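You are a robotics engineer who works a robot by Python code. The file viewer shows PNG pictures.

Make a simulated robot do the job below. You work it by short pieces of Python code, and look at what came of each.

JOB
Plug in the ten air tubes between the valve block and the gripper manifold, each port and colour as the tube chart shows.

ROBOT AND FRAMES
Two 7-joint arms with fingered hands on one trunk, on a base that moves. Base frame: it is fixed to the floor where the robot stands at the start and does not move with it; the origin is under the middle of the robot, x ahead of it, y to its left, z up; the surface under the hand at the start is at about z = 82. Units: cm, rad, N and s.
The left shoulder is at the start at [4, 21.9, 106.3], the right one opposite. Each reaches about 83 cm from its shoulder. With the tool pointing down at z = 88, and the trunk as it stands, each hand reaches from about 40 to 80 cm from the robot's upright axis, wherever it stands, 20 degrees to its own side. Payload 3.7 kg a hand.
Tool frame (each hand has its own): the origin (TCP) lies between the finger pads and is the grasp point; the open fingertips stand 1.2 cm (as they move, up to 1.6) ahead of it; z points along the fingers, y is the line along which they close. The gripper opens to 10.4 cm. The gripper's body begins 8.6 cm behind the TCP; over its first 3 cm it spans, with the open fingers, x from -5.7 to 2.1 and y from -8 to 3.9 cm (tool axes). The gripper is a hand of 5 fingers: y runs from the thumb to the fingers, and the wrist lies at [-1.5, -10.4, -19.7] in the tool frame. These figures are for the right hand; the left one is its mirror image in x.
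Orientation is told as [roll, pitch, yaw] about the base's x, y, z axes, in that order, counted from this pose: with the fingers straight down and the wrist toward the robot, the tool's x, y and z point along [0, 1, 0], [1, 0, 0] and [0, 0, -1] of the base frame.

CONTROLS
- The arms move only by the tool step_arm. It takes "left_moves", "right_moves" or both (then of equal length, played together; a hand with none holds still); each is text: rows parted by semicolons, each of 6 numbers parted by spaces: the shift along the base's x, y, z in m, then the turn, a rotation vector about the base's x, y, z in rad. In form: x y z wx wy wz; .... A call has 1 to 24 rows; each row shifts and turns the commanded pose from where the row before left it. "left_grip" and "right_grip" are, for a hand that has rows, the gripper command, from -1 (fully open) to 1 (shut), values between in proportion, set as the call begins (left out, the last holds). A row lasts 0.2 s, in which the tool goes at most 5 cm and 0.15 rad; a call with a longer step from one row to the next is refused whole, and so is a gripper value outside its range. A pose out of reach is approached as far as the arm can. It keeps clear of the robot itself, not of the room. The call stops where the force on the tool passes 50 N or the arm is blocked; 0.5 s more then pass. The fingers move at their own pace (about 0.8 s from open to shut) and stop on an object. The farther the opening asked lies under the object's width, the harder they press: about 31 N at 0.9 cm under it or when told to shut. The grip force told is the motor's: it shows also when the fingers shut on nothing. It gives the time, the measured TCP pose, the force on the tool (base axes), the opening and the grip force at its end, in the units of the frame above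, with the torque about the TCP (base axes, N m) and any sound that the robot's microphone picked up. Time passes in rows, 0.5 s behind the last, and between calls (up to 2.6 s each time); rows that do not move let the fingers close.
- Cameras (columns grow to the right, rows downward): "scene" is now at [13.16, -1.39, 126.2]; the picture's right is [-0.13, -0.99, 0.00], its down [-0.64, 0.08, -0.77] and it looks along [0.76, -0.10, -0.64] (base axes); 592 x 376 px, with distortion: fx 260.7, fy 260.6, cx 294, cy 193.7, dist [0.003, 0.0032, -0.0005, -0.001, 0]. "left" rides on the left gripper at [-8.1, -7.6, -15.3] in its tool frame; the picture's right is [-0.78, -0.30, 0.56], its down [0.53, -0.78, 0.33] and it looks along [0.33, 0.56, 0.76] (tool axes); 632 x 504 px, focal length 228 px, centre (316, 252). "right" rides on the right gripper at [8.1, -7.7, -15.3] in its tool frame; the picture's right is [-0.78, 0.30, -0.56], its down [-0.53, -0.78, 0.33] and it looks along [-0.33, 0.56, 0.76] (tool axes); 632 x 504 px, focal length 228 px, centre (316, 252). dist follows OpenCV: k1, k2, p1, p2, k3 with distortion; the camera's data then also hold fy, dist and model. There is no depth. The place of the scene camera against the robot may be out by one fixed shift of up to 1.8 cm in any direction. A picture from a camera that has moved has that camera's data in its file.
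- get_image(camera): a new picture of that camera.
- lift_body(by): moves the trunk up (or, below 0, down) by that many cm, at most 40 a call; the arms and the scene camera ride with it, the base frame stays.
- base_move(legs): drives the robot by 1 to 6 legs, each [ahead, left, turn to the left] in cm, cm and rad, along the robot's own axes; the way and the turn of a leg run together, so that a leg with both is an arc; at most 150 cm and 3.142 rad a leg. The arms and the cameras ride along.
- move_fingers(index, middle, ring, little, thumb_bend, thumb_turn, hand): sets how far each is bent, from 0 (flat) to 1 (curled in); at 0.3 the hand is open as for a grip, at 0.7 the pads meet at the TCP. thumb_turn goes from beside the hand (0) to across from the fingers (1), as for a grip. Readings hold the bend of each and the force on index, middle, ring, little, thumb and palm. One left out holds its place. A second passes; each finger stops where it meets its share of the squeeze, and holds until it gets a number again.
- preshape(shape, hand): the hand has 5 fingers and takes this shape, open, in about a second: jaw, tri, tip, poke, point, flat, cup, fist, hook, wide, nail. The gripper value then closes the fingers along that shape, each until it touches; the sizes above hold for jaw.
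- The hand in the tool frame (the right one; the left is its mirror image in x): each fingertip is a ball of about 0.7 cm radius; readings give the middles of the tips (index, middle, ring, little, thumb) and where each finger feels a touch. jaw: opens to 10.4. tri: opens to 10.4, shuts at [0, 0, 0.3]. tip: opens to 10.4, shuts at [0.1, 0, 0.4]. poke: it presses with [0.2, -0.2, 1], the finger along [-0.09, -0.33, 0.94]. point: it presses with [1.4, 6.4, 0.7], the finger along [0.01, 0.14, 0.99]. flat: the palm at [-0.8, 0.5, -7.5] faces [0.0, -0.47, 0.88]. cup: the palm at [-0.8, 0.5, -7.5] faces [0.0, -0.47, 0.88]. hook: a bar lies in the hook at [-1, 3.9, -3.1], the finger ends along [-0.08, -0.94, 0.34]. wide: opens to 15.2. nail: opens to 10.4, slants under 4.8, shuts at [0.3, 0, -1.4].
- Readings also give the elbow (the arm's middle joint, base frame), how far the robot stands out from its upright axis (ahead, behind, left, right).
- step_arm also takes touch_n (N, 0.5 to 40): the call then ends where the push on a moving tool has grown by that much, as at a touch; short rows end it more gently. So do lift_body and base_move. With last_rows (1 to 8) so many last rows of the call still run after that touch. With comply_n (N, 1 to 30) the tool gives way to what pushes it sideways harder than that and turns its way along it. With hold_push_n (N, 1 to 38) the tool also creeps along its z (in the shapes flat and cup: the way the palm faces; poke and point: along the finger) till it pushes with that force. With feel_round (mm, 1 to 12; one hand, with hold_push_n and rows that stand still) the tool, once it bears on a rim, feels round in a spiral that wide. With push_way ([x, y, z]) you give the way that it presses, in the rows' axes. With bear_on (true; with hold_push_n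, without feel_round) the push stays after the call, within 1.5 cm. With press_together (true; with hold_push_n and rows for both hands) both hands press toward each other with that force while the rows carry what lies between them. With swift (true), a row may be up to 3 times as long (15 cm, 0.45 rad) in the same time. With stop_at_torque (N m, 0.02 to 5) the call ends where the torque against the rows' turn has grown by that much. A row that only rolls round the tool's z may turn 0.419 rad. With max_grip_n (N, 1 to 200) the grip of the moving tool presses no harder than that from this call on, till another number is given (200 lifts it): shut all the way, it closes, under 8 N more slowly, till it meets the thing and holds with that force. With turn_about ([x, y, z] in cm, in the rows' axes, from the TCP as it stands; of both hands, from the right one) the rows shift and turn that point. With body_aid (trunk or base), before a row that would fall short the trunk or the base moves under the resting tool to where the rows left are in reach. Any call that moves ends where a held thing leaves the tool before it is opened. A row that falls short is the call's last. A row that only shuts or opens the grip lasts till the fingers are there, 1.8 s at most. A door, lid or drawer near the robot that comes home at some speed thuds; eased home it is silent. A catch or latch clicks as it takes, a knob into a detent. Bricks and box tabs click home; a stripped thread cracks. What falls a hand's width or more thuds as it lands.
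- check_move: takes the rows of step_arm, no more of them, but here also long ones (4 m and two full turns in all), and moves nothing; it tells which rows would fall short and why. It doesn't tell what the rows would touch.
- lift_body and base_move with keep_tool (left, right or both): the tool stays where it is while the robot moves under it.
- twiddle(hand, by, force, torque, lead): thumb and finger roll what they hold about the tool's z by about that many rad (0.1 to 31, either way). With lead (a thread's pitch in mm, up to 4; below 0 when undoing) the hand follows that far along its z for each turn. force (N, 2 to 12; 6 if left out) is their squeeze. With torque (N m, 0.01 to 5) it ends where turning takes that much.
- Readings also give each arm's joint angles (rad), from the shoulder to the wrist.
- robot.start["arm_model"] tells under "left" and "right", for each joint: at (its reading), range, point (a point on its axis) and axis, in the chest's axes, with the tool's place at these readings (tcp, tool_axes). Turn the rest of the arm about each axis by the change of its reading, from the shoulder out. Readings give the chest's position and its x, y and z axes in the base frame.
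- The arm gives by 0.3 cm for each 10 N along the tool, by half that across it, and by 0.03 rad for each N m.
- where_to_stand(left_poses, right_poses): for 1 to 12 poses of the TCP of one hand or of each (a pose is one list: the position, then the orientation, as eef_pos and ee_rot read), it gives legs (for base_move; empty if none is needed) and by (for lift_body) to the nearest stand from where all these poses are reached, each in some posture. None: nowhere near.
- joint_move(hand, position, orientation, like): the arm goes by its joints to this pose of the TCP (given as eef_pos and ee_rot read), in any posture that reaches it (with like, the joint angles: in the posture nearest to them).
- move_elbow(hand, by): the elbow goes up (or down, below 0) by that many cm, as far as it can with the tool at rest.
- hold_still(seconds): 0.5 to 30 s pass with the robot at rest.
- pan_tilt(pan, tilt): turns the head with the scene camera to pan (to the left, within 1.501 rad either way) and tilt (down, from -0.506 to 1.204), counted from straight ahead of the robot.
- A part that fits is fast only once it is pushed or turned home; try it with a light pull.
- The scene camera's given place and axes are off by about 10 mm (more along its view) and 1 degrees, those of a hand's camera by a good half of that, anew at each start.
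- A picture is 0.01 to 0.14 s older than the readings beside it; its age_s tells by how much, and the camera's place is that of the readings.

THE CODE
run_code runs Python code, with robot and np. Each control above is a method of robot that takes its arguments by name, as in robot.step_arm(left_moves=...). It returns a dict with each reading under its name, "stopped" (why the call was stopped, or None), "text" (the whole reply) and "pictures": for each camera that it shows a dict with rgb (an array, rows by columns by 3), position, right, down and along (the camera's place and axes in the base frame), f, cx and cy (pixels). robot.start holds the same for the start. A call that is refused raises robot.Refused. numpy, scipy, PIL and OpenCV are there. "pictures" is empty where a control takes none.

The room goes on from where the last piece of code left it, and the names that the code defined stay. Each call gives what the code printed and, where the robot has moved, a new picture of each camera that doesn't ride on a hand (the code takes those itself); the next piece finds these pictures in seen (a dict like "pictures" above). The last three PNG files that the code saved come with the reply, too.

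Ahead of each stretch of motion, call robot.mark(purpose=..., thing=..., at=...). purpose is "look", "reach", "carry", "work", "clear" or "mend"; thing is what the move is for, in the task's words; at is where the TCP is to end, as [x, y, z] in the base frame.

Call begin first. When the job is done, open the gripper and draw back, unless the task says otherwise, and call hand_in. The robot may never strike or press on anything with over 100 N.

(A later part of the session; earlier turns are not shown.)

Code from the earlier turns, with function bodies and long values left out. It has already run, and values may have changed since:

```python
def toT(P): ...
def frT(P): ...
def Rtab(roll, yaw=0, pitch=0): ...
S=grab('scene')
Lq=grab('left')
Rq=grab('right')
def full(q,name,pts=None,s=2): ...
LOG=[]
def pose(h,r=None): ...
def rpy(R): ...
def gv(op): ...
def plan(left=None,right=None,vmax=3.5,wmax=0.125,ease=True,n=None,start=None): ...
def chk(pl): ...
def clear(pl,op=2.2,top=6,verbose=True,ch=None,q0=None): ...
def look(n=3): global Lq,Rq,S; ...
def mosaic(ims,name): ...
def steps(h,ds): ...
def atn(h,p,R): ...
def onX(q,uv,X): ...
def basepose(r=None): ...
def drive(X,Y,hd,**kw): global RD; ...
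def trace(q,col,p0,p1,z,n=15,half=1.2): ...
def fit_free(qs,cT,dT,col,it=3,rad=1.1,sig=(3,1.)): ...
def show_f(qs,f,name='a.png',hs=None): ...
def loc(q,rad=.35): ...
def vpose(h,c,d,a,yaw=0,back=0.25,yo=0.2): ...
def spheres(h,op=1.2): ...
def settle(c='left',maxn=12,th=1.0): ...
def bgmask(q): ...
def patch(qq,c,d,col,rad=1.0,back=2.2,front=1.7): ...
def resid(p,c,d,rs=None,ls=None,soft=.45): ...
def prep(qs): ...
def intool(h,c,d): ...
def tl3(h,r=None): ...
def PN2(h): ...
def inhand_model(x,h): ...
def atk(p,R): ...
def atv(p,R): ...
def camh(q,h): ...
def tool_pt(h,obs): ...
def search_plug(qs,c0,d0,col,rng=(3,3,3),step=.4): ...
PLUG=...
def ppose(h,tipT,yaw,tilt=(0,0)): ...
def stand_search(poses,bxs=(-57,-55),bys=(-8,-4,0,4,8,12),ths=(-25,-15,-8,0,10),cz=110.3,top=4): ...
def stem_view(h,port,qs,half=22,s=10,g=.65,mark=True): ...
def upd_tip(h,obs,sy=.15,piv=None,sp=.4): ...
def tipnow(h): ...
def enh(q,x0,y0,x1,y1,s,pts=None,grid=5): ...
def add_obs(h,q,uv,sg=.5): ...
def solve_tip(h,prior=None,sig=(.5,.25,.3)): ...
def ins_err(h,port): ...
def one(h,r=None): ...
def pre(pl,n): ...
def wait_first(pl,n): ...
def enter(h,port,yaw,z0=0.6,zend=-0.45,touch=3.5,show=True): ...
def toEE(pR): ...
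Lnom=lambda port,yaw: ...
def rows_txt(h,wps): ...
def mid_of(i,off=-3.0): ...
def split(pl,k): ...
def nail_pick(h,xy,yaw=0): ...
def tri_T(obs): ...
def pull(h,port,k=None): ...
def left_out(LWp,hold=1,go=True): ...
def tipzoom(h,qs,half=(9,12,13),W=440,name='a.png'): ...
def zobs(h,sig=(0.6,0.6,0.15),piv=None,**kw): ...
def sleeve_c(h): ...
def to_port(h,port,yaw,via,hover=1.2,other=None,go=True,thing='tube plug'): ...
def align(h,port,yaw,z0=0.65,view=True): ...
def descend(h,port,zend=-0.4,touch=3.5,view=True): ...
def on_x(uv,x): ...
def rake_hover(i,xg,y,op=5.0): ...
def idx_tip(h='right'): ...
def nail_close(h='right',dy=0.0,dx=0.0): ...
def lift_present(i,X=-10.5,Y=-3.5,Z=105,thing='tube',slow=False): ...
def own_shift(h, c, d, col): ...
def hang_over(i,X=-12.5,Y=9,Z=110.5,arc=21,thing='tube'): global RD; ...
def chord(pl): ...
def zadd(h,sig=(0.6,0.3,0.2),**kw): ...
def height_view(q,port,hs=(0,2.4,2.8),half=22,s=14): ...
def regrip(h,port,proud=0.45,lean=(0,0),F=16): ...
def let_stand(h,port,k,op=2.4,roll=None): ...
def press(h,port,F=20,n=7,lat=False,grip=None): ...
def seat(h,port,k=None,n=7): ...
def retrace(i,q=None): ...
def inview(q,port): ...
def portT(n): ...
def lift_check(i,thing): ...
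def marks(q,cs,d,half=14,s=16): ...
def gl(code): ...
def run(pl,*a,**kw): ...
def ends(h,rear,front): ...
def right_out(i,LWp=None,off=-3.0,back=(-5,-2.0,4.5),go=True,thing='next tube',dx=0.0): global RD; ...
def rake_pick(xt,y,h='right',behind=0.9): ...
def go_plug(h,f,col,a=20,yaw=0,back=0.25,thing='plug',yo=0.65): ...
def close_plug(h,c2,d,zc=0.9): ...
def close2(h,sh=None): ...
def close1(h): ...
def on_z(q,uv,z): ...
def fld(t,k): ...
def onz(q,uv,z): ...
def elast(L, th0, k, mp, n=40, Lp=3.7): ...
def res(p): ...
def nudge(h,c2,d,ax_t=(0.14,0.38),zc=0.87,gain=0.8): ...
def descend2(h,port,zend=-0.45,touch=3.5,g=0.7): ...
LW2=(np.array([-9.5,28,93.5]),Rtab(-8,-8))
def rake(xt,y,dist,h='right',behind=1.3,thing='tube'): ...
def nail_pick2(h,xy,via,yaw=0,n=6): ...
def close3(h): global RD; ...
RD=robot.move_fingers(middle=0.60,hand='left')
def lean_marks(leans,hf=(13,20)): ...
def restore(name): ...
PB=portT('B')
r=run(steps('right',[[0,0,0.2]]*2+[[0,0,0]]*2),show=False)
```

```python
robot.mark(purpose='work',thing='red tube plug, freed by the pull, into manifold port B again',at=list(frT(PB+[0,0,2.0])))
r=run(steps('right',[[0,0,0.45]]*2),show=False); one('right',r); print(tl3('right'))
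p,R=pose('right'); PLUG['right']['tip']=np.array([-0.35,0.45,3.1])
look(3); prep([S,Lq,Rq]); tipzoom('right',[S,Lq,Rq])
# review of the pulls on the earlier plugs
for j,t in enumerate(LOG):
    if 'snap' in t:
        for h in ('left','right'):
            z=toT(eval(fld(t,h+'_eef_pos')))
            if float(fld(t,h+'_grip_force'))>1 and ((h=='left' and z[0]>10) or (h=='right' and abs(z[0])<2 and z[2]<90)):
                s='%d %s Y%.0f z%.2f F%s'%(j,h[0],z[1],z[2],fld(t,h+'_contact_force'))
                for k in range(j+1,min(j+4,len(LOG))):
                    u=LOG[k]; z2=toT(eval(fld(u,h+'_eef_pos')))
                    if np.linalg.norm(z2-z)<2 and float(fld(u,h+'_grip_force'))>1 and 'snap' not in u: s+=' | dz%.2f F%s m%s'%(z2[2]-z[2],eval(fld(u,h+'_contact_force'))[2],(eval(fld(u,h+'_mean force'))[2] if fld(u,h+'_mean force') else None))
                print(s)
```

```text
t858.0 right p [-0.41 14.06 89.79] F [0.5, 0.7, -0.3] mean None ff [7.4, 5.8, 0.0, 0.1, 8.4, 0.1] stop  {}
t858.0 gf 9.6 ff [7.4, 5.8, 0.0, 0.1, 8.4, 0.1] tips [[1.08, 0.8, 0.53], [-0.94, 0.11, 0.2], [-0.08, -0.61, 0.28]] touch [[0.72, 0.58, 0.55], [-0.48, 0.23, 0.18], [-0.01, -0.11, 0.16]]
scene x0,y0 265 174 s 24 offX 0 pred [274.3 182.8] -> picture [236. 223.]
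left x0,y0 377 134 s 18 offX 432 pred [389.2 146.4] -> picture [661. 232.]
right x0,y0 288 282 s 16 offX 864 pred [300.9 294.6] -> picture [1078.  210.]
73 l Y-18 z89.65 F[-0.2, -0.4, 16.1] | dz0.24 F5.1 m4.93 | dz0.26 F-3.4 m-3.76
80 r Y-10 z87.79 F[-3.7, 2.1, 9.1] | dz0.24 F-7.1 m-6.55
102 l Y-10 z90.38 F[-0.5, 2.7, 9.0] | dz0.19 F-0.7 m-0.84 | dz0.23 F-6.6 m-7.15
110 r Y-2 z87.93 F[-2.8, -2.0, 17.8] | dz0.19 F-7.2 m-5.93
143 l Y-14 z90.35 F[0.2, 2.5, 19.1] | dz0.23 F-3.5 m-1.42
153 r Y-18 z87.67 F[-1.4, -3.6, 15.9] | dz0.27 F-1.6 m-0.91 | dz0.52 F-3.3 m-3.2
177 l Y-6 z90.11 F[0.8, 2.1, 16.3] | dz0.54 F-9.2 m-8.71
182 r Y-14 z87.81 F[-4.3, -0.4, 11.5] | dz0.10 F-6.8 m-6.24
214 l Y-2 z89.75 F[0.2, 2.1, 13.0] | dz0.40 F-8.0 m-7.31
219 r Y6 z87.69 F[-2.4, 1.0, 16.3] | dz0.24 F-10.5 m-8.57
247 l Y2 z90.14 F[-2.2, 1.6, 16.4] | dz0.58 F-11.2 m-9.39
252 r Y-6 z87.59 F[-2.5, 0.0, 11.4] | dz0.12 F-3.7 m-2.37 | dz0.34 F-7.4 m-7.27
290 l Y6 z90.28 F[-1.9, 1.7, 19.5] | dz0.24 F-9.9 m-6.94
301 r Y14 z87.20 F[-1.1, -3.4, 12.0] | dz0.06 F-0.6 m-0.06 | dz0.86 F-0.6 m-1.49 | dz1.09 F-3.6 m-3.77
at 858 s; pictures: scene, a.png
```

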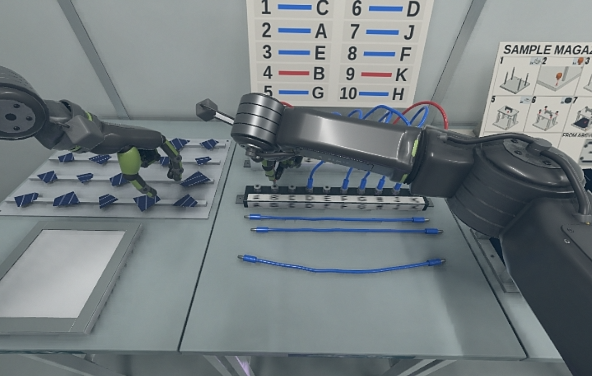

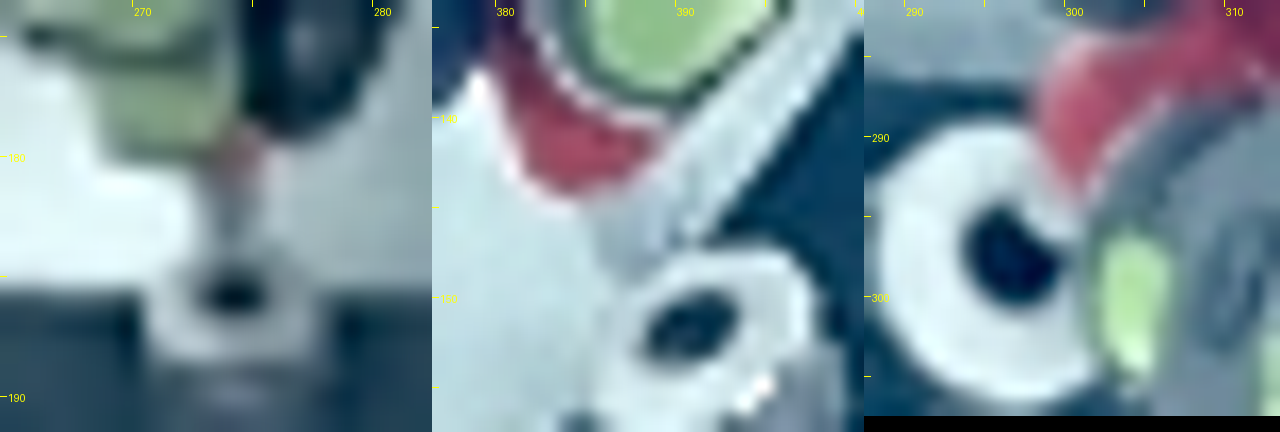

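```python
zobs('right',sig=(0.4,0.4,0.2),scene=(232,222,0.4),left=(641,238,0.4),right=(1060,194,0.4)); print(ins_err('right','B'),PLUG['right'])
p,R=pose('right'); print(R@PLUG['right']['d'])
r=descend2('right','B',g=0.8)
```

```text
right tip [-0.22  0.5   3.14] sd [0.04 0.06 0.08] d [-0.12  0.03  0.99] res [-0.7 -0.5  0.   0.7  0.8  0.   0.3  0.1  0.2] | world [ 0.14 14.06 86.65]
[0.14 0.06 0.87] {'tip': array([-0.22,  0.5 ,  3.14]), 'd': array([-0.12,  0.03,  0.99]), 'piv': array([0.12, 0.42, 0.3 ])}
[ 0.04  0.01 -1.  ]
t860.0 right p [-0.62 13.87 88.7 ] F [-0.6, -0.1, 0.4] mean None ff [12.1, 12.0, 0.0, 0.0, 12.4, 0.0] stop stopped in row 6 (right hand): the force on the tool changed {}
err [-0.07 -0.13 -0.22]
t860.0 gf 13.2 ff [12.1, 12.0, 0.0, 0.0, 12.4, 0.0] tips [[1.18, 0.72, 0.54], [-0.93, -0.03, 0.16], [0.04, -0.63, 0.24]] touch [[0.82, 0.57, 0.29], [-0.37, 0.26, 0.53], [-0.04, -0.21, 0.19]]
sleeve rel port [-0.23  0.02  2.62]
scene x0,y0 266 178 s 24 offX 0 pred [274.8 186.7] -> picture [223. 220.]
left x0,y0 379 139 s 16 offX 432 pred [392.2 152.4] -> picture [652. 223.]
right x0,y0 286 280 s 15 offX 848 pred [300.1 293.8] -> picture [1067.  214.]
at 860 s; pictures: scene, a.png
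```

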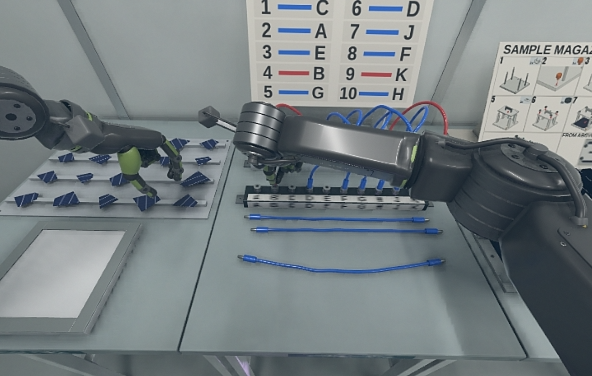

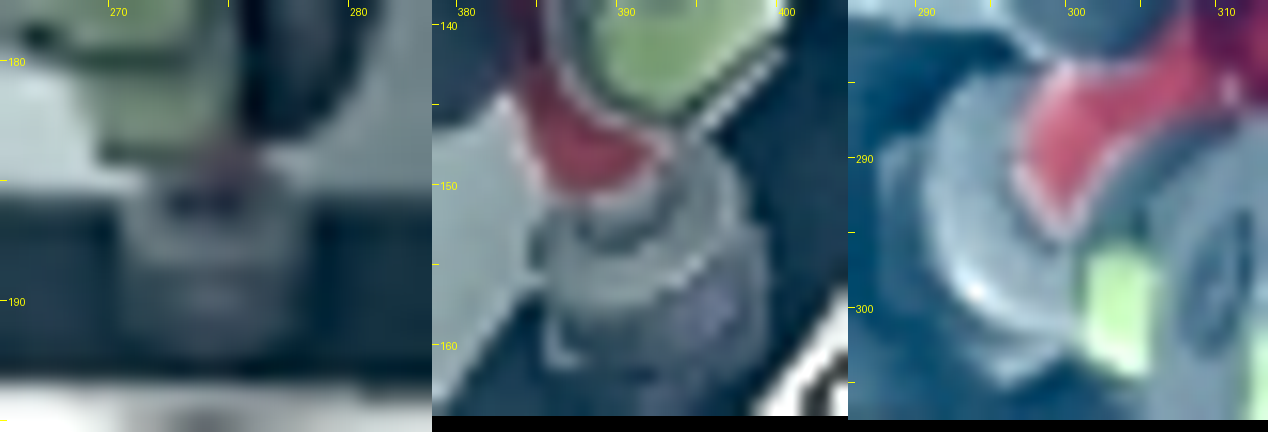

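```python
def pull(h,port,k=13,target=6.0,first=None):
    z0=pose(h)[0][2]; F=RD[h+'_contact_force'][2]
    robot.mark(purpose='work',thing='light pull on the plug in port %s'%port,at=list(frT(pose(h)[0]+[0,0,0.3])))
    dz=first if first is not None else (F+target+1.0)/k
    for it in range(4):
        n=3 if dz>0.6 else 2
        r=run(steps(h,[[0,0,dz/n]]*n+[[0,0,0]]*2),show=False); one(h,r)
        m=r[h+'_mean force'][2]; rose=pose(h)[0][2]-z0; print('  dz %.2f rose %.2f mean %.1f'%(dz,rose,m),tl3(h))
        if r.get('heard')=='pop': return False
        if m<-(target-0.5): return True
        if rose>1.3: return None
        dz=max(0.2,(target+1.0+m)/k)
    return None
def seat2(h,port,k=13,n=7):
    r=press(h,port,n=n)
    if r.get('heard')!='snap':
        hz=pose(h)[0][2]-portT(port)[2]
        if hz>1.75 and r[h+'_contact_force'][2]>8 and r[h+'_finger forces'][4]>3:
            r=press(h,port,F=24,n=4)
    ok='no snap'
    if r.get('heard')=='snap': ok=pull(h,port,k)
    look(3); prep([S,Lq,Rq])
    own,oth=(Lq,Rq) if h=='left' else (Rq,Lq)
    mosaic([height_view(q,port,hs=(0,0.4,2.4),half=hf,s=s) for q,hf,s in ((oth,22,10),(own,22,10),(S,14,15)) if inview(q,port)],'a.png')
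    return ok
r=run(steps('right',[[0.16,0.06,-0.15]]),show=False); one('right',r)
print(seat2('right','B'))
```

```text
t860.6 right p [-0.28 13.97 88.62] F [-0.7, -1.0, 3.2] mean None ff [12.2, 14.0, 0.0, 0.1, 10.3, 0.1] stop  {}
t862.5 right p [-0.53 14.23 87.31] F [-6.4, -1.5, 14.3] mean [-4.42, -1.4, 10.13] ff [5.3, 12.2, 0.1, 0.0, 14.7, 0.0] stop  {'heard': 'snap'}
err [ 0.05  0.24 -1.6 ]
t862.5 gf 13.8 ff [5.3, 12.2, 0.1, 0.0, 14.7, 0.0] tips [[1.0, 0.12, 0.31], [-0.99, -0.24, -0.04], [0.07, -0.5, 0.12]] touch [[0.69, 0.55, -0.51], [-0.47, 0.24, -0.27], [0.06, -0.12, 0.21]]
t863.5 right p [-0.57 14.11 87.63] F [-2.7, -0.3, -7.8] mean [-3.88, 0.09, -7.18] ff [5.0, 10.4, 0.0, 0.0, 11.1, 0.0] stop  {}
  dz 1.64 rose 0.32 mean -7.2 t863.5 gf 14.5 ff [5.0, 10.4, 0.0, 0.0, 11.1, 0.0] tips [[1.0, 0.12, 0.31], [-1.0, -0.15, 0.17], [0.07, -0.5, 0.12]] touch [[0.69, 0.53, -0.29], [-0.43, 0.33, -0.11], [-0.15, -0.12, 0.18]]
True
at 864 s; pictures: scene, a.png
```

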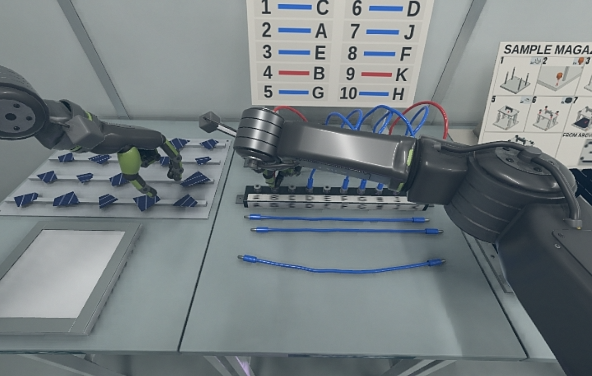

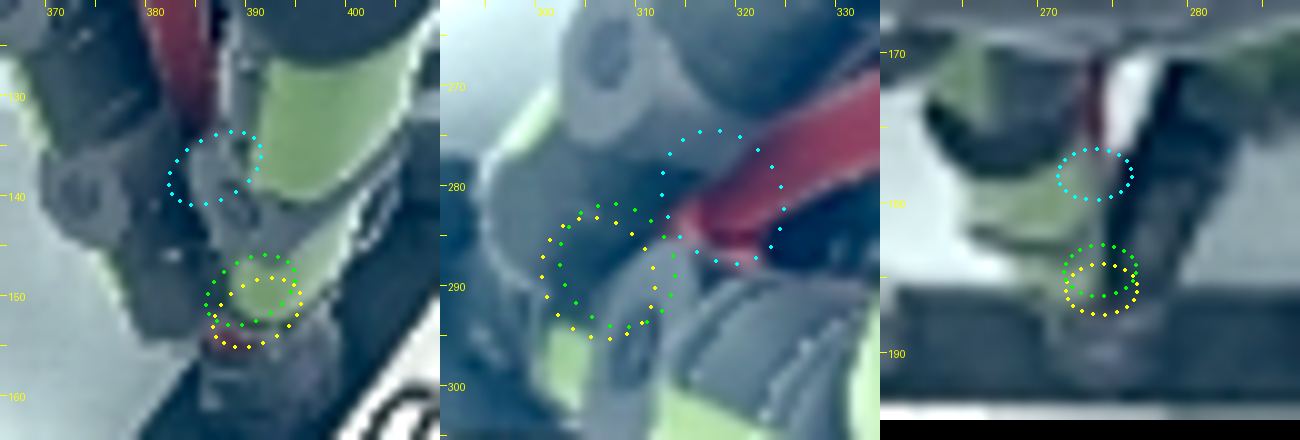

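```python
robot.mark(purpose='clear',thing='plug seated in manifold port B',at=list(frT(pose('right')[0]+[-5,-1.5,4.5])))
r=run(steps('right',[[0,0,-0.2],[0,0,-0.1]]),show=False,right_grip=gv(3.2)); one('right',r); print(tl3('right'))
if max(r['right_finger forces'])<1:
    m=mid_of(4,-3); p0,R0_=pose('right')
    HOV=atn('right',[m[0],m[1],87.0],Rtab(0)); w2=p0+np.array([-5,-1.5,4.8]); w3=(w2+HOV[0])/2; w3[2]=max(w3[2],HOV[0][2]+2.5)+1
    pl=plan(right=[(p0+[0,0,2.4],R0_),(w2,Rtab(0,rpy(R0_)[2]+8)),(w3,Rtab(0,-10)),HOV],left=[(np.array([-8.6,33,93.8]),Rtab(-7,-21)),LW2]); o=clear(pl,op=4,top=4); print(chk(pl))
    r=run(pl,show=False); one('right',r)
    robot.mark(purpose='reach',thing='front blue tube',at=list(frT(atn('right',[m[0],m[1],82.75],Rtab(0))[0])))
    RD=robot.preshape(shape='nail',hand='right')
    look(3); prep([S,Lq,Rq])
    T=trace(Rq,'b',[m[0],m[1]+4],[m[0],m[1]-2],82.33,n=7); print(m,T[:,0])
    full(Rq,'a.png',s=2); mosaic([height_view(Lq,'B',s=10),height_view(Lq,4,s=10),height_view(S,'B',half=14,s=15)],'b.png')
```

```text
t865.0 right p [-0.53 14.06 87.92] F [-0.2, 0.2, 0.4] mean None ff [0.0, 0.0, 0.0, 0.0, 0.0, 0.0] stop  {}
t865.0 gf 0.1 ff [0.0, 0.0, 0.0, 0.0, 0.0, 0.0] tips [[0.89, 2.45, 0.41], [-0.89, 2.26, 0.34], [0.02, -2.44, 0.28]] touch []
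rows 11 [((0.9, 'mdip', 0), ('r', 'mports')), ((2.2, 'mdip', 0), ('r', 'man')), ((2.4, 'mdip', 11), ('r', 'table')), ((5.9, 'cam/cam', 4), 'LR')] LR (5.9, 'cam/cam', 4) {'left': array([0.  , 0.31]), 'right': array([0.  , 0.13])}
(11, 'every row is in reach')
t868.6 right p [-18.99  -3.11  85.62] F [-1.2, -0.4, 0.2] mean None ff [0.0, 0.0, 0.0, 0.0, 0.0, 0.0] stop  {}
[-19.04  -2.99] [-18.99 -19.04 -19.05 -19.08 -19.08 -19.01 -18.94]
at 870 s; pictures: scene, a.png, b.png
```

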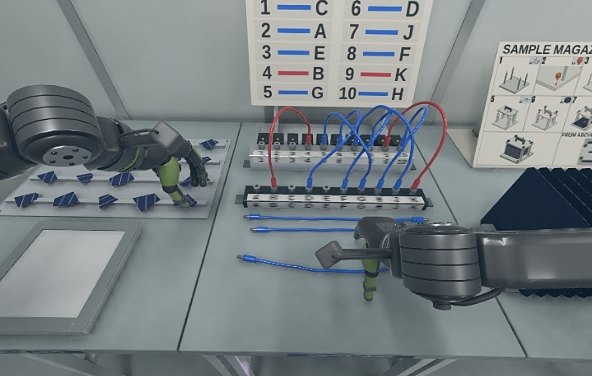

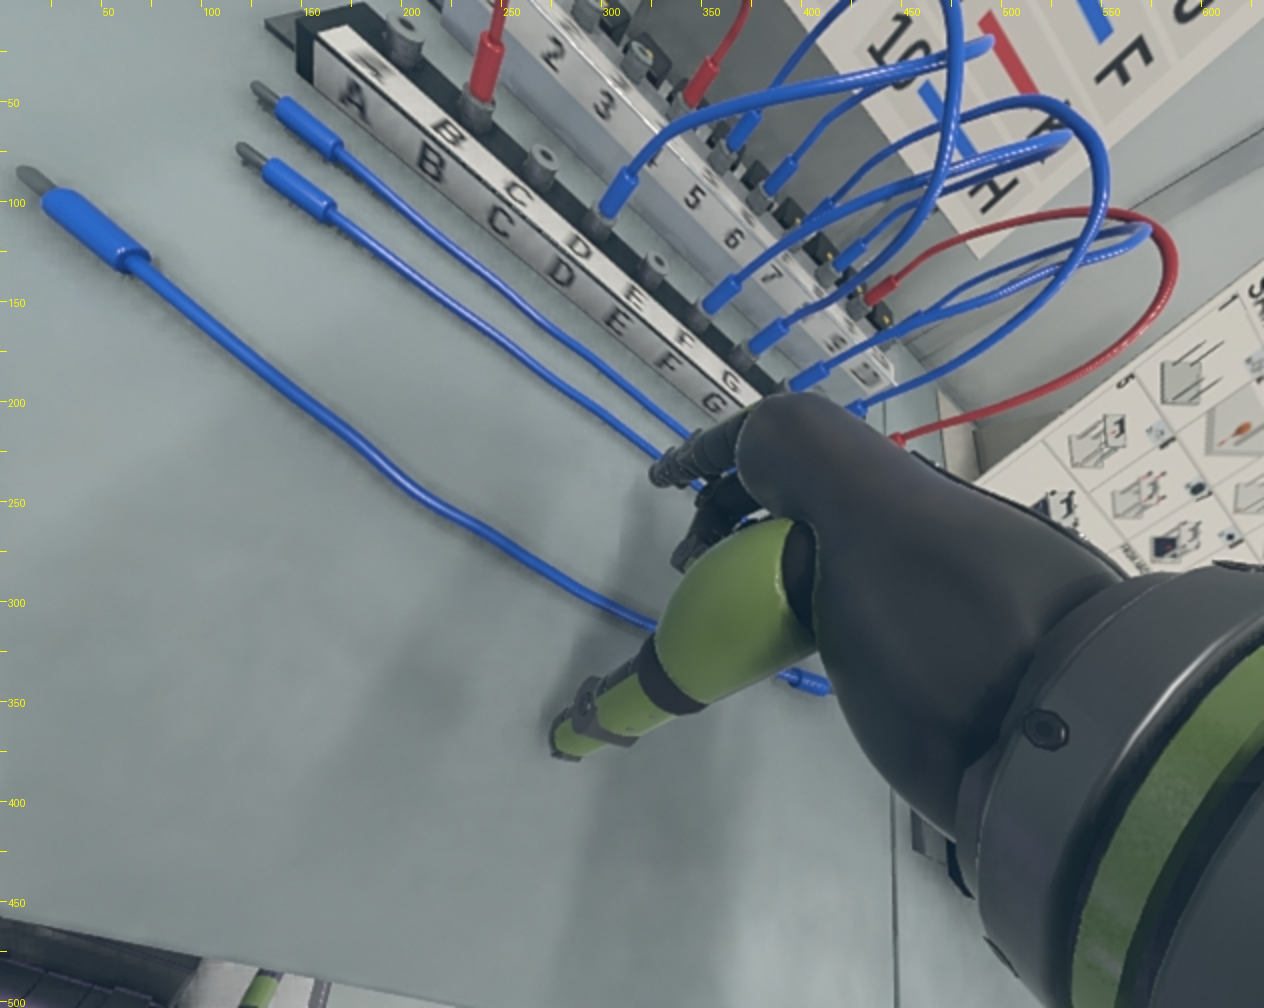

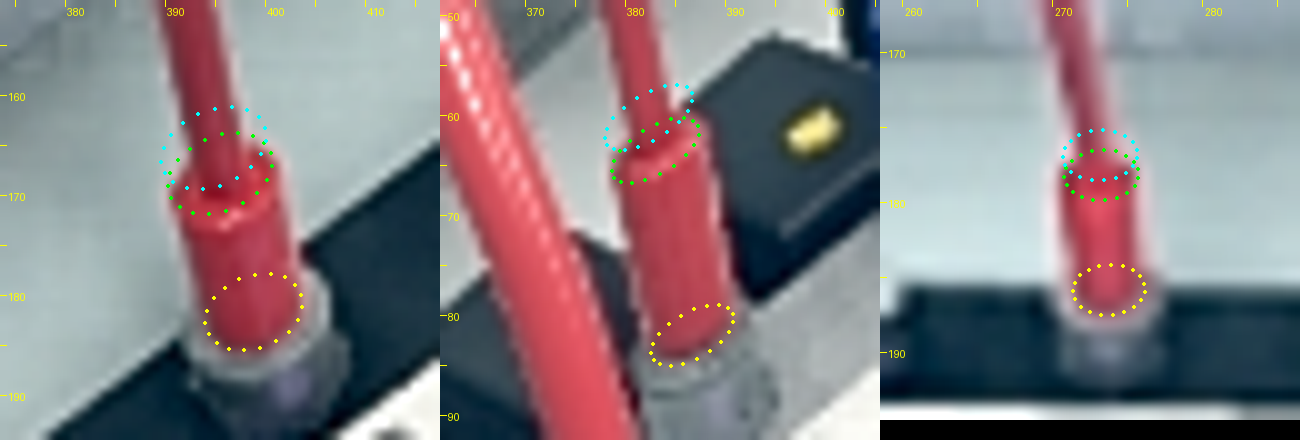

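```python
p,R=pose('right')
r=nail_pick2('right',[-19.07,-3.0],[np.array([(p[0]-19.07)/2,-3.2,p[2]-0.9])],n=5)
if r['right_grip_force']>3 and lift_check(4,'blue tube'):
    f=lift_present(4,X=-12,Y=4.5,thing='blue tube')
    mosaic([marks(S,[f[0]],f[1],14,16),marks(Lq,[f[0]],f[1],26,9),marks(Rq,[f[0]],f[1],22,10)],'b.png')
```

```text
err [-0.14  0.27 -0.03] op 2.23
t872.7 right p [-18.98  -3.19  81.37] F [0.7, 0.7, -0.3] mean None ff [0.6, 0.0, 0.1, 0.1, 0.0, 0.1] stop stopped in row 5 (right hand): the force on the tool changed {}
t874.6 right p [-19.11  -3.32  81.47] F [1.6, -0.9, 1.4] mean [0.86, -0.11, 2.98] ff [2.1, 0.0, 0.0, 0.1, 0.0, 0.0] stop  {}
t874.6 gf 7.1 ff [2.1, 0.0, 0.0, 0.1, 0.0, 0.0] tips [[0.4, 0.57, -1.31], [-0.9, -0.45, -5.27], [0.36, -1.01, -1.37]] touch [[0.69, 0.77, -0.49]] 0.02
tube beside the nails: 0.31 0.74
rows 10 [((4.5, 'tip2', 0), ('r', 'table')), ((5.5, 'elbow', 0), ('r', 'stack')), ((11.5, 'cam/cam', 10), 'LR')] LR (11.5, 'cam/cam', 10) {'left': array([0.  , 0.31]), 'right': array([0.  , 0.12])}
t878.4 right p [-12.05   4.33 103.57] F [-0.7, -0.8, 0.4] mean [-0.06, 0.2, 0.36] ff [0.0, 0.1, 0.1, 0.1, 0.1, 0.1] stop  {}
(array([-10.65,  19.13,  91.47]), np.float64(6.7456988232524075))
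(array([-10.53,  19.07,  91.22]), array([ 0.04,  0.53, -0.84]), 0.07850269166335025)
at 883 s; pictures: scene, c.png, a.png, b.png
```

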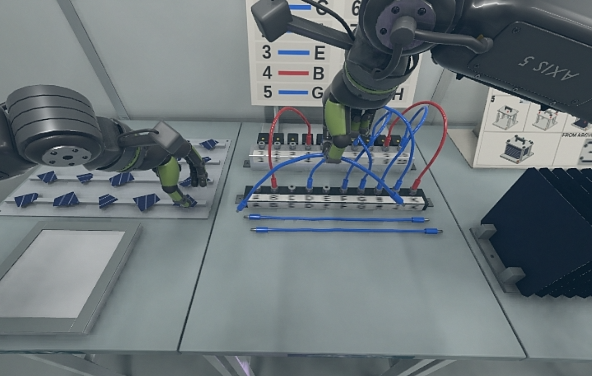

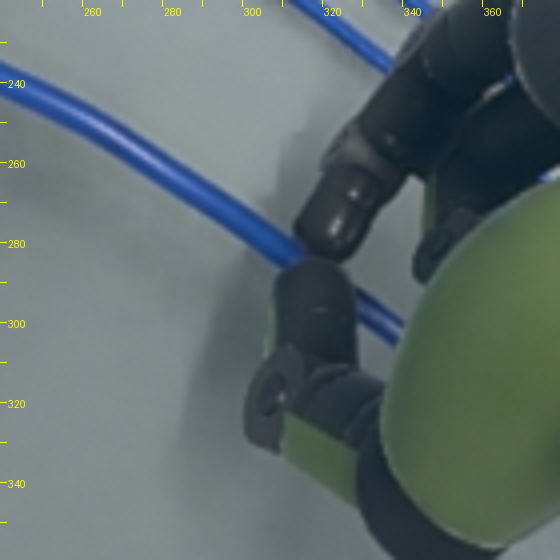

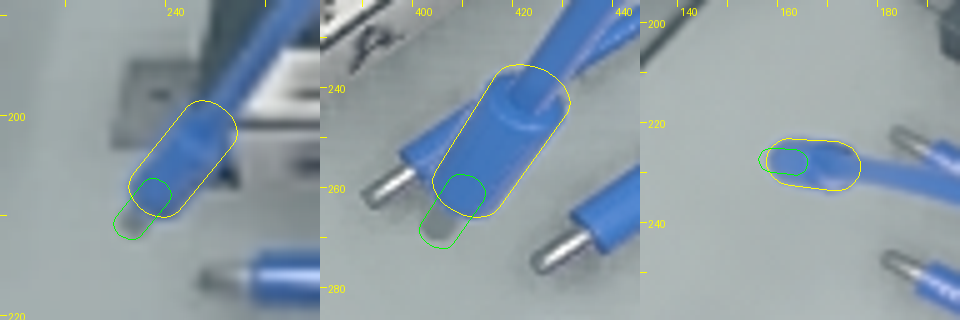

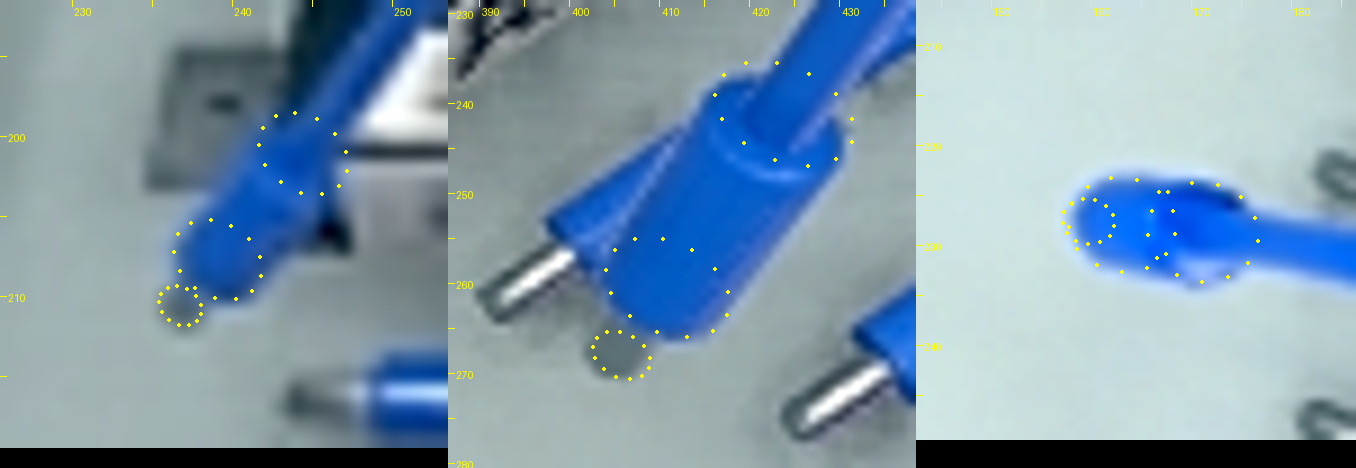

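```python
f=(f[0]+f[1]*0.12,f[1],0)
c2,d2=go_plug('left',f,'b',a=19,yaw=-3,back=0.55,thing='left plug of the blue tube',yo=0.45)
```

```text
[-11.01  18.71  91.9 ] [13.4  -0.76 -3.48]
rows 6 [((1.6, 'cam/tip2', 6), 'LR'), ((7.9, 'itip', 6), ('l', 'man')), ((7.9, 'mdip', 0), ('l', 'solar'))] LR (1.6, 'cam/tip2', 6) {'left': array([0.  , 0.26]), 'right': array([0.  , 0.51])}
t885.2 left p [-11.13  18.62  91.93] F [-0.3, -0.2, 0.6] mean None ff [0.0, 0.0, 0.0, 0.0, 0.0, 0.0] stop  {}
own cam shift px 1.0 -2.2 score 1.13 tool [-0.13  0.14  0.04]
centre [0.22 0.7  0.96] dir [ 0.33 -0.    0.95]; axis at z=.35: [0.  0.7], -0.65 from centre; a=19.0
at 885 s; pictures: scene, a.png
```

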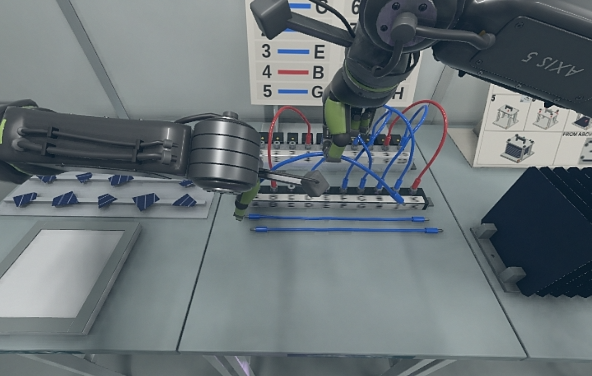

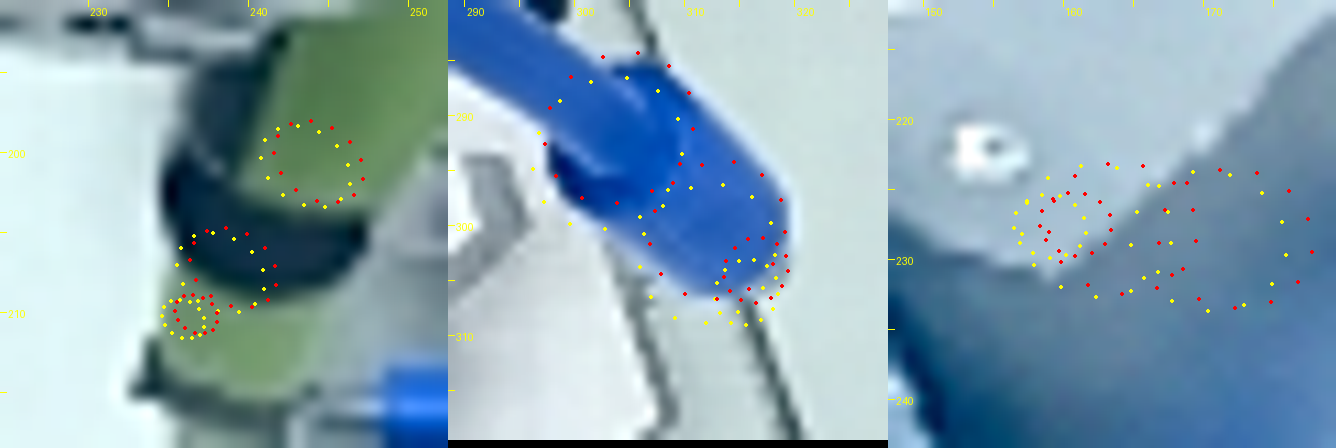

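```python
nudge('left',c2,d2,ax_t=(0.04,0.38),zc=0.9,gain=0.85)
close1('left')
```

```text
shift [-0.01  0.32  0.06]
centre [0.28 0.38 0.9 ] dir [0.33 0.   0.95]; axis at z=.35: [0.09 0.38], -0.58 from centre; a=19.1
t888.2 gf 12.7 ff [4.4, 7.3, 0.0, 0.0, 10.0, 0.0] tips [[-0.94, 0.39, 0.35], [0.79, 0.75, 0.4], [0.01, -0.96, 0.2]] touch [[-0.58, 0.35, 0.25], [0.55, 0.38, 0.67], [-0.02, -0.53, 0.37]]
sleeve at [-0.01  0.09  0.43]
scene x0,y0 230 204 s 24 offX 0 pred [238.7 213.3] -> picture [221. 236.]
right x0,y0 148 219 s 15 offX 432 pred [161.9 233.5] -> picture [648. 224.]
left x0,y0 303 288 s 10 offX 852 pred [324.7 309.7] -> picture [1074.  222.]
at 889 s; pictures: scene, a.png
```

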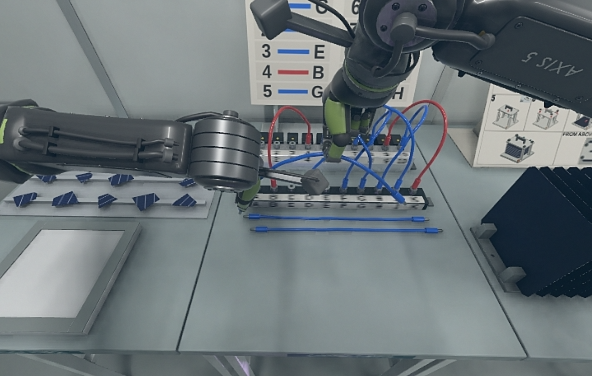

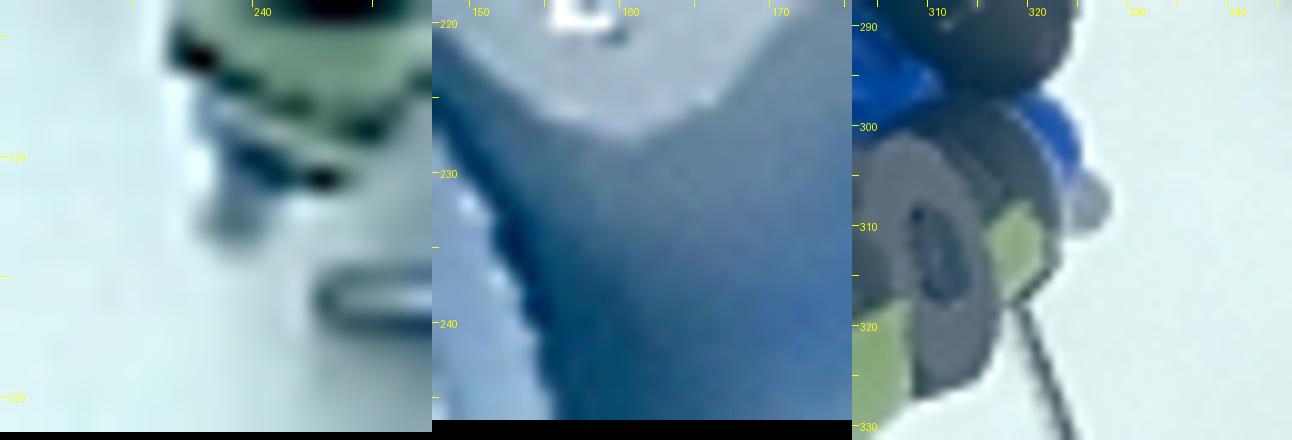

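```python
zobs('left',sig=(0.6,0.6,0.3),scene=(235,214,0.4),left=(1080,205,0.35)); print(PLUG['left'])
f=hang_over(4,X=-13.5,Y=17,arc=21,thing='blue tube')
mosaic([marks(S,[f[0]],f[1],14,16),marks(Rq,[f[0]],f[1],22,10),marks(Lq,[f[0]],f[1],16,14)],'c.png')
```

```text
left tip [0.42 0.02 3.22] sd [0.07 0.06 0.13] d [ 0.15 -0.02  0.99] res [ 0.1  0.6 -0.2 -0.1 -0.1  0.2 -0.3] | world [-10.68  19.72  88.83]
{'tip': array([0.42, 0.02, 3.22]), 'd': array([ 0.15, -0.02,  0.99]), 'piv': array([-0.01,  0.09,  0.43])}
rows 9 [((2.4, 'cam/tip2', 0), 'LR'), ((8.7, 'itip', 0), ('l', 'man'))] LR (2.4, 'cam/tip2', 0) {'left': array([0.  , 0.31]), 'right': array([0.  , 0.32])}
t891.8 gf 8.4 ff [2.8, 7.5, 0.0, 0.0, 7.0, 0.0] tips [[-0.88, 0.4, 0.34], [1.0, 0.55, 0.45], [-0.2, -0.79, 0.17]] touch [[-0.62, 0.49, 0.08], [0.5, 0.42, 0.79], [-0.12, -0.3, 0.34]]
rows 8 [((7.3, 'elbow', 0), ('r', 'stack')), ((8.8, 'cam/cam', 0), 'LR')] LR (8.8, 'cam/cam', 0) {'left': array([0.  , 0.39]), 'right': array([0. , 0.3])}
t896.2 gf 8.4 ff [2.5, 6.6, 0.0, 0.0, 6.9, 0.0] tips [[-0.88, 0.4, 0.34], [1.0, 0.55, 0.45], [-0.2, -0.79, 0.17]] touch [[-0.65, 0.3, 0.26], [0.45, 0.3, 0.64], [0.04, -0.25, 0.3]]
(array([-9.5,  2. , 87.9]), np.float64(6.0123567968729885))
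(array([-9.44,  2.18, 88.6 ]), array([-0.04, -0.18, -0.98]), 0.07246464735306747)
scene x0,y0 218 126 s 15 offX 0 pred [232.2 140.3] -> picture [220. 221.]
left x0,y0 305 289 s 12 offX 420 pred [322.8 306.9] -> picture [639. 220.]
at 904 s; pictures: scene, a.png, b.png, c.png
```

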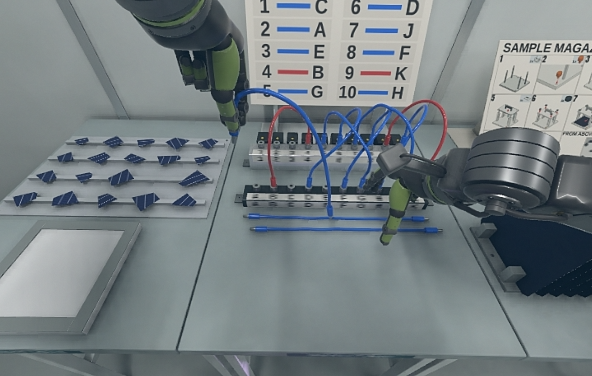

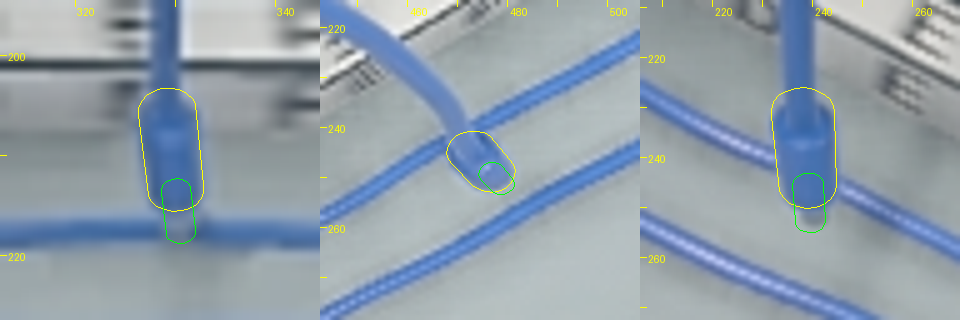

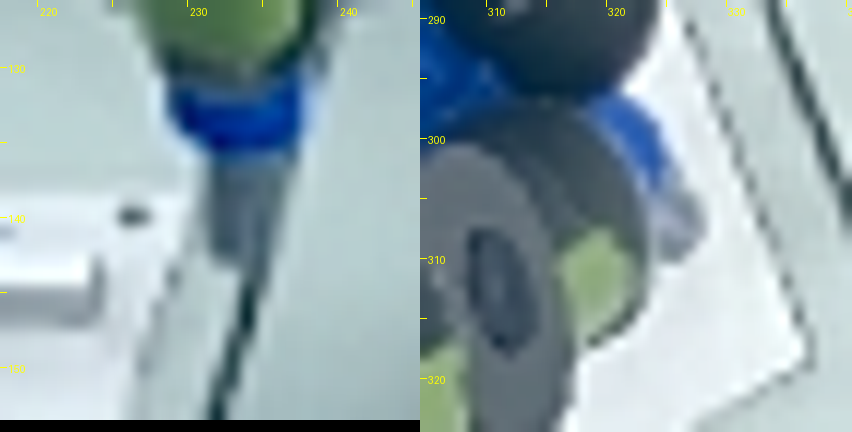

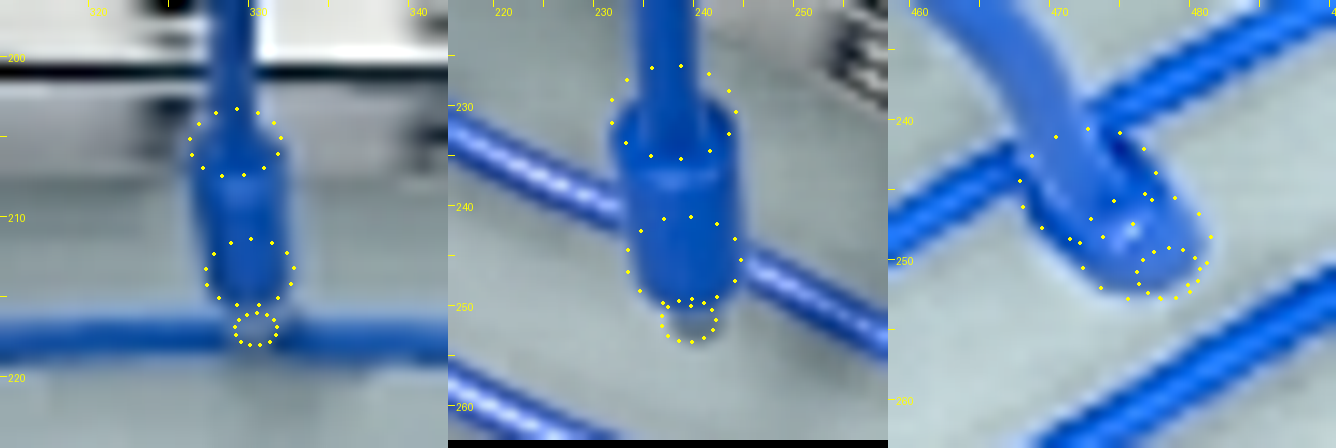

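```python
zobs('left',sig=(0.4,0.4,0.2),scene=(243,236,0.6),left=(668,226,0.35)); print(PLUG['left'])
d_=np.array([0.02,-0.17,-0.98]); d_/=np.linalg.norm(d_)
f=(f[0]+d_*0.27,d_,0)
c2,d2=go_plug('right',f,'b',a=18,yaw=-3,back=0.55,thing='right plug of the blue tube',yo=0.45); print(tl3('left'))
```

```text
left tip [ 0.25 -0.06  3.28] sd [0.06 0.06 0.1 ] d [ 0.12 -0.12  0.99] res [-0.5 -0.3  0.2 -0.  -0.4 -0.2  0.3] | world [-13.51  17.41 107.25]
{'tip': array([ 0.25, -0.06,  3.28]), 'd': array([ 0.12, -0.12,  0.99]), 'piv': array([-0.1 ,  0.28,  0.4 ])}
[-9.91  2.28 89.22] [ 8.23 -1.64 -2.72]
rows 6 [((5.0, 'mdip', 4), ('r', 'man')), ((5.0, 'fa3', 3), ('r', 'stack')), ((5.5, 'mdip', 4), ('r', 'table'))] LR (6.8, 'ttip/cam', 6) {'left': array([0.  , 0.39]), 'right': array([0.  , 0.31])}
t908.5 right p [-9.84  2.49 89.21] F [-0.3, 0.3, 0.1] mean None ff [0.0, 0.0, 0.1, 0.0, 0.1, 0.1] stop  {}
own cam shift px -0.6 -0.2 score 0.97 tool [ 0.05 -0.01  0.02]
centre [-0.4   0.39  0.85] dir [-0.31  0.    0.95]; axis at z=.35: [-0.24  0.39], -0.52 from centre; a=18.0
t908.5 gf 8.6 ff [2.0, 6.4, 0.1, 0.0, 6.8, 0.0] tips [[-0.88, 0.4, 0.34], [0.94, 0.46, 0.41], [-0.2, -0.79, 0.17]] touch [[-0.6, 0.27, 0.36], [0.46, 0.34, 0.49], [0.03, -0.33, 0.23]]
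at 909 s; pictures: scene, a.png
```

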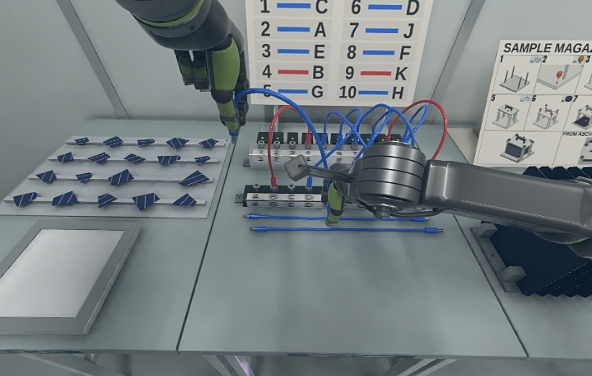

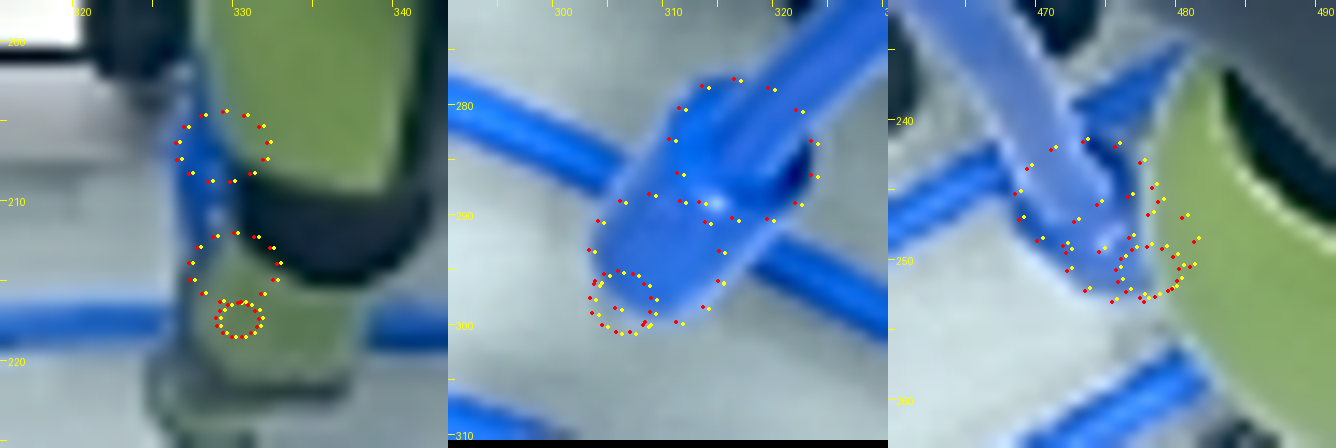

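```python
nudge('right',c2,d2,ax_t=(0.15,0.38),zc=0.87,gain=0.85)
close1('right'); print(tl3('left'))
RWP=(np.array([-8.5,3.5,92.0]),Rtab(10,-5))
via=[(np.array([-3,18,106.5]),Rtab(-5,-12)),(np.array([7.5,15,101.]),Rtab(-8,-26)),ppose('left',portT(3)+[-0.6,1.0,4.2],-30)]
oth=[(np.array([-8.5,3.2,95.]),Rtab(10,-4)),(np.array([-8.2,3.6,96.]),Rtab(10,-5)),RWP]
pl=to_port('left',3,-30,via,hover=1.0,other=oth,go=False); print(chord(pl),chk(pl))
```

```text
shift [-0.09  0.01 -0.02]
centre [-0.4   0.39  0.85] dir [-0.31  0.    0.95]; axis at z=.35: [-0.24  0.39], -0.52 from centre; a=18.0
t911.1 gf 8.5 ff [3.0, 4.0, 0.1, 0.1, 6.5, 0.1] tips [[0.85, 0.49, 0.38], [-0.86, 0.69, 0.41], [0.01, -1.07, 0.2]] touch [[0.53, 0.24, 0.29], [-0.55, 0.34, 0.51], [0.05, -0.62, 0.26]]
sleeve at [-0.03 -0.01  0.35]
scene x0,y0 318 211 s 24 offX 0 pred [327.1 219.9] -> picture [231. 226.]
left x0,y0 462 242 s 15 offX 432 pred [475.6 256.3] -> picture [644. 223.]
right x0,y0 276 278 s 10 offX 852 pred [297.7 300.1] -> picture [1074.  226.]
t911.1 gf 8.3 ff [2.0, 6.4, 0.1, 0.0, 7.0, 0.0] tips [[-0.88, 0.4, 0.34], [0.94, 0.46, 0.41], [-0.2, -0.79, 0.17]] touch [[-0.67, 0.24, 0.25], [0.54, 0.22, 0.46], [0.05, -0.26, 0.25]]
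pose [12.8  10.29 92.62] [ -6.92  -6.82 -29.59]
rows 12 [((2.9, 'ttip', 12), ('l', 'vports')), ((3.3, 'elbow', 0), ('r', 'stack')), ((3.6, 'lmcp', 12), ('l', 'chart'))] LR (6.8, 'ttip/cam', 0) {'left': array([0.  , 0.39]), 'right': array([0.  , 0.47])}
[26. 26. 24. 23. 22. 21. 21. 21. 21. 22. 23. 23. 23.] (12, 'every row is in reach')
at 911 s; pictures: scene, a.png
```

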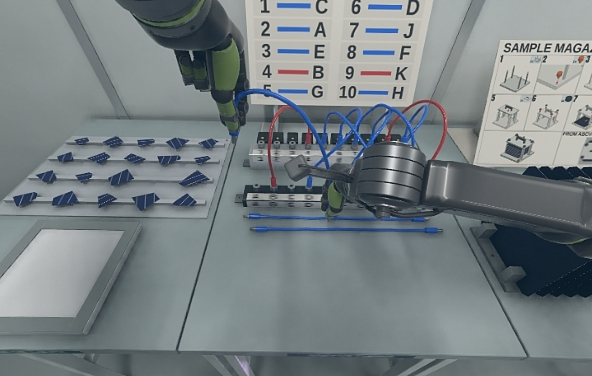

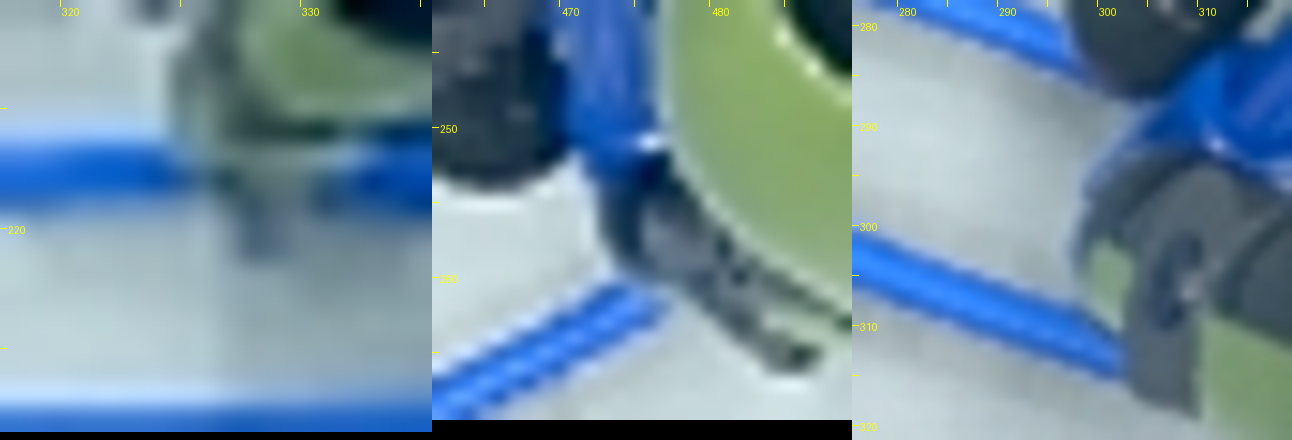

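```python
PLUG['right']['tip']=np.array([-0.85,-0.25,3.2])
RWP=(np.array([-8.5,3.5,93.0]),Rtab(10,-5))
r=to_port('left',3,-30,via,hover=1.0,other=[RWP],thing='blue tube plug'); full(S,'b.png',s=2)
```

```text
pose [12.8  10.29 92.62] [ -6.92  -6.82 -29.59]
rows 12 [((2.9, 'ttip', 12), ('l', 'vports')), ((3.3, 'elbow', 0), ('r', 'stack')), ((3.6, 'lmcp', 12), ('l', 'chart'))] LR (6.8, 'ttip/cam', 0) {'left': array([0.  , 0.39]), 'right': array([0.  , 0.47])}
t914.2 left p [12.86 10.19 92.46] F [-0.7, -0.7, -0.5] mean None ff [0.0, 3.1, 0.0, 0.0, 4.8, 0.0] stop  {}
t914.2 gf 8.1 ff [0.0, 3.1, 0.0, 0.0, 4.8, 0.0] tips [[-0.92, 0.04, 0.46], [0.89, 0.02, 0.22], [-0.12, -0.46, 0.16]] touch [[0.36, 0.43, -0.2], [-0.03, 0.08, -0.04]]
t914.2 gf 8.6 ff [1.1, 4.6, 0.0, 0.1, 6.1, 0.0] tips [[0.78, 0.42, 0.28], [-0.86, 0.69, 0.41], [0.25, -0.97, 0.16]] touch [[0.61, 0.41, 0.21], [-0.52, 0.33, 0.66], [0.07, -0.4, 0.29]]
err [ 0.06 -0.11  0.84]
scene x0,y0 283 131 s 24 offX 0 pred [292.4 140.3] -> picture [237. 235.]
right x0,y0 284 128 s 18 offX 432 pred [296.  139.9] -> picture [657. 223.]
left x0,y0 314 293 s 16 offX 864 pred [326.7 306.2] -> picture [1075.  219.]
at 918 s; pictures: scene, a.png, b.png
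```

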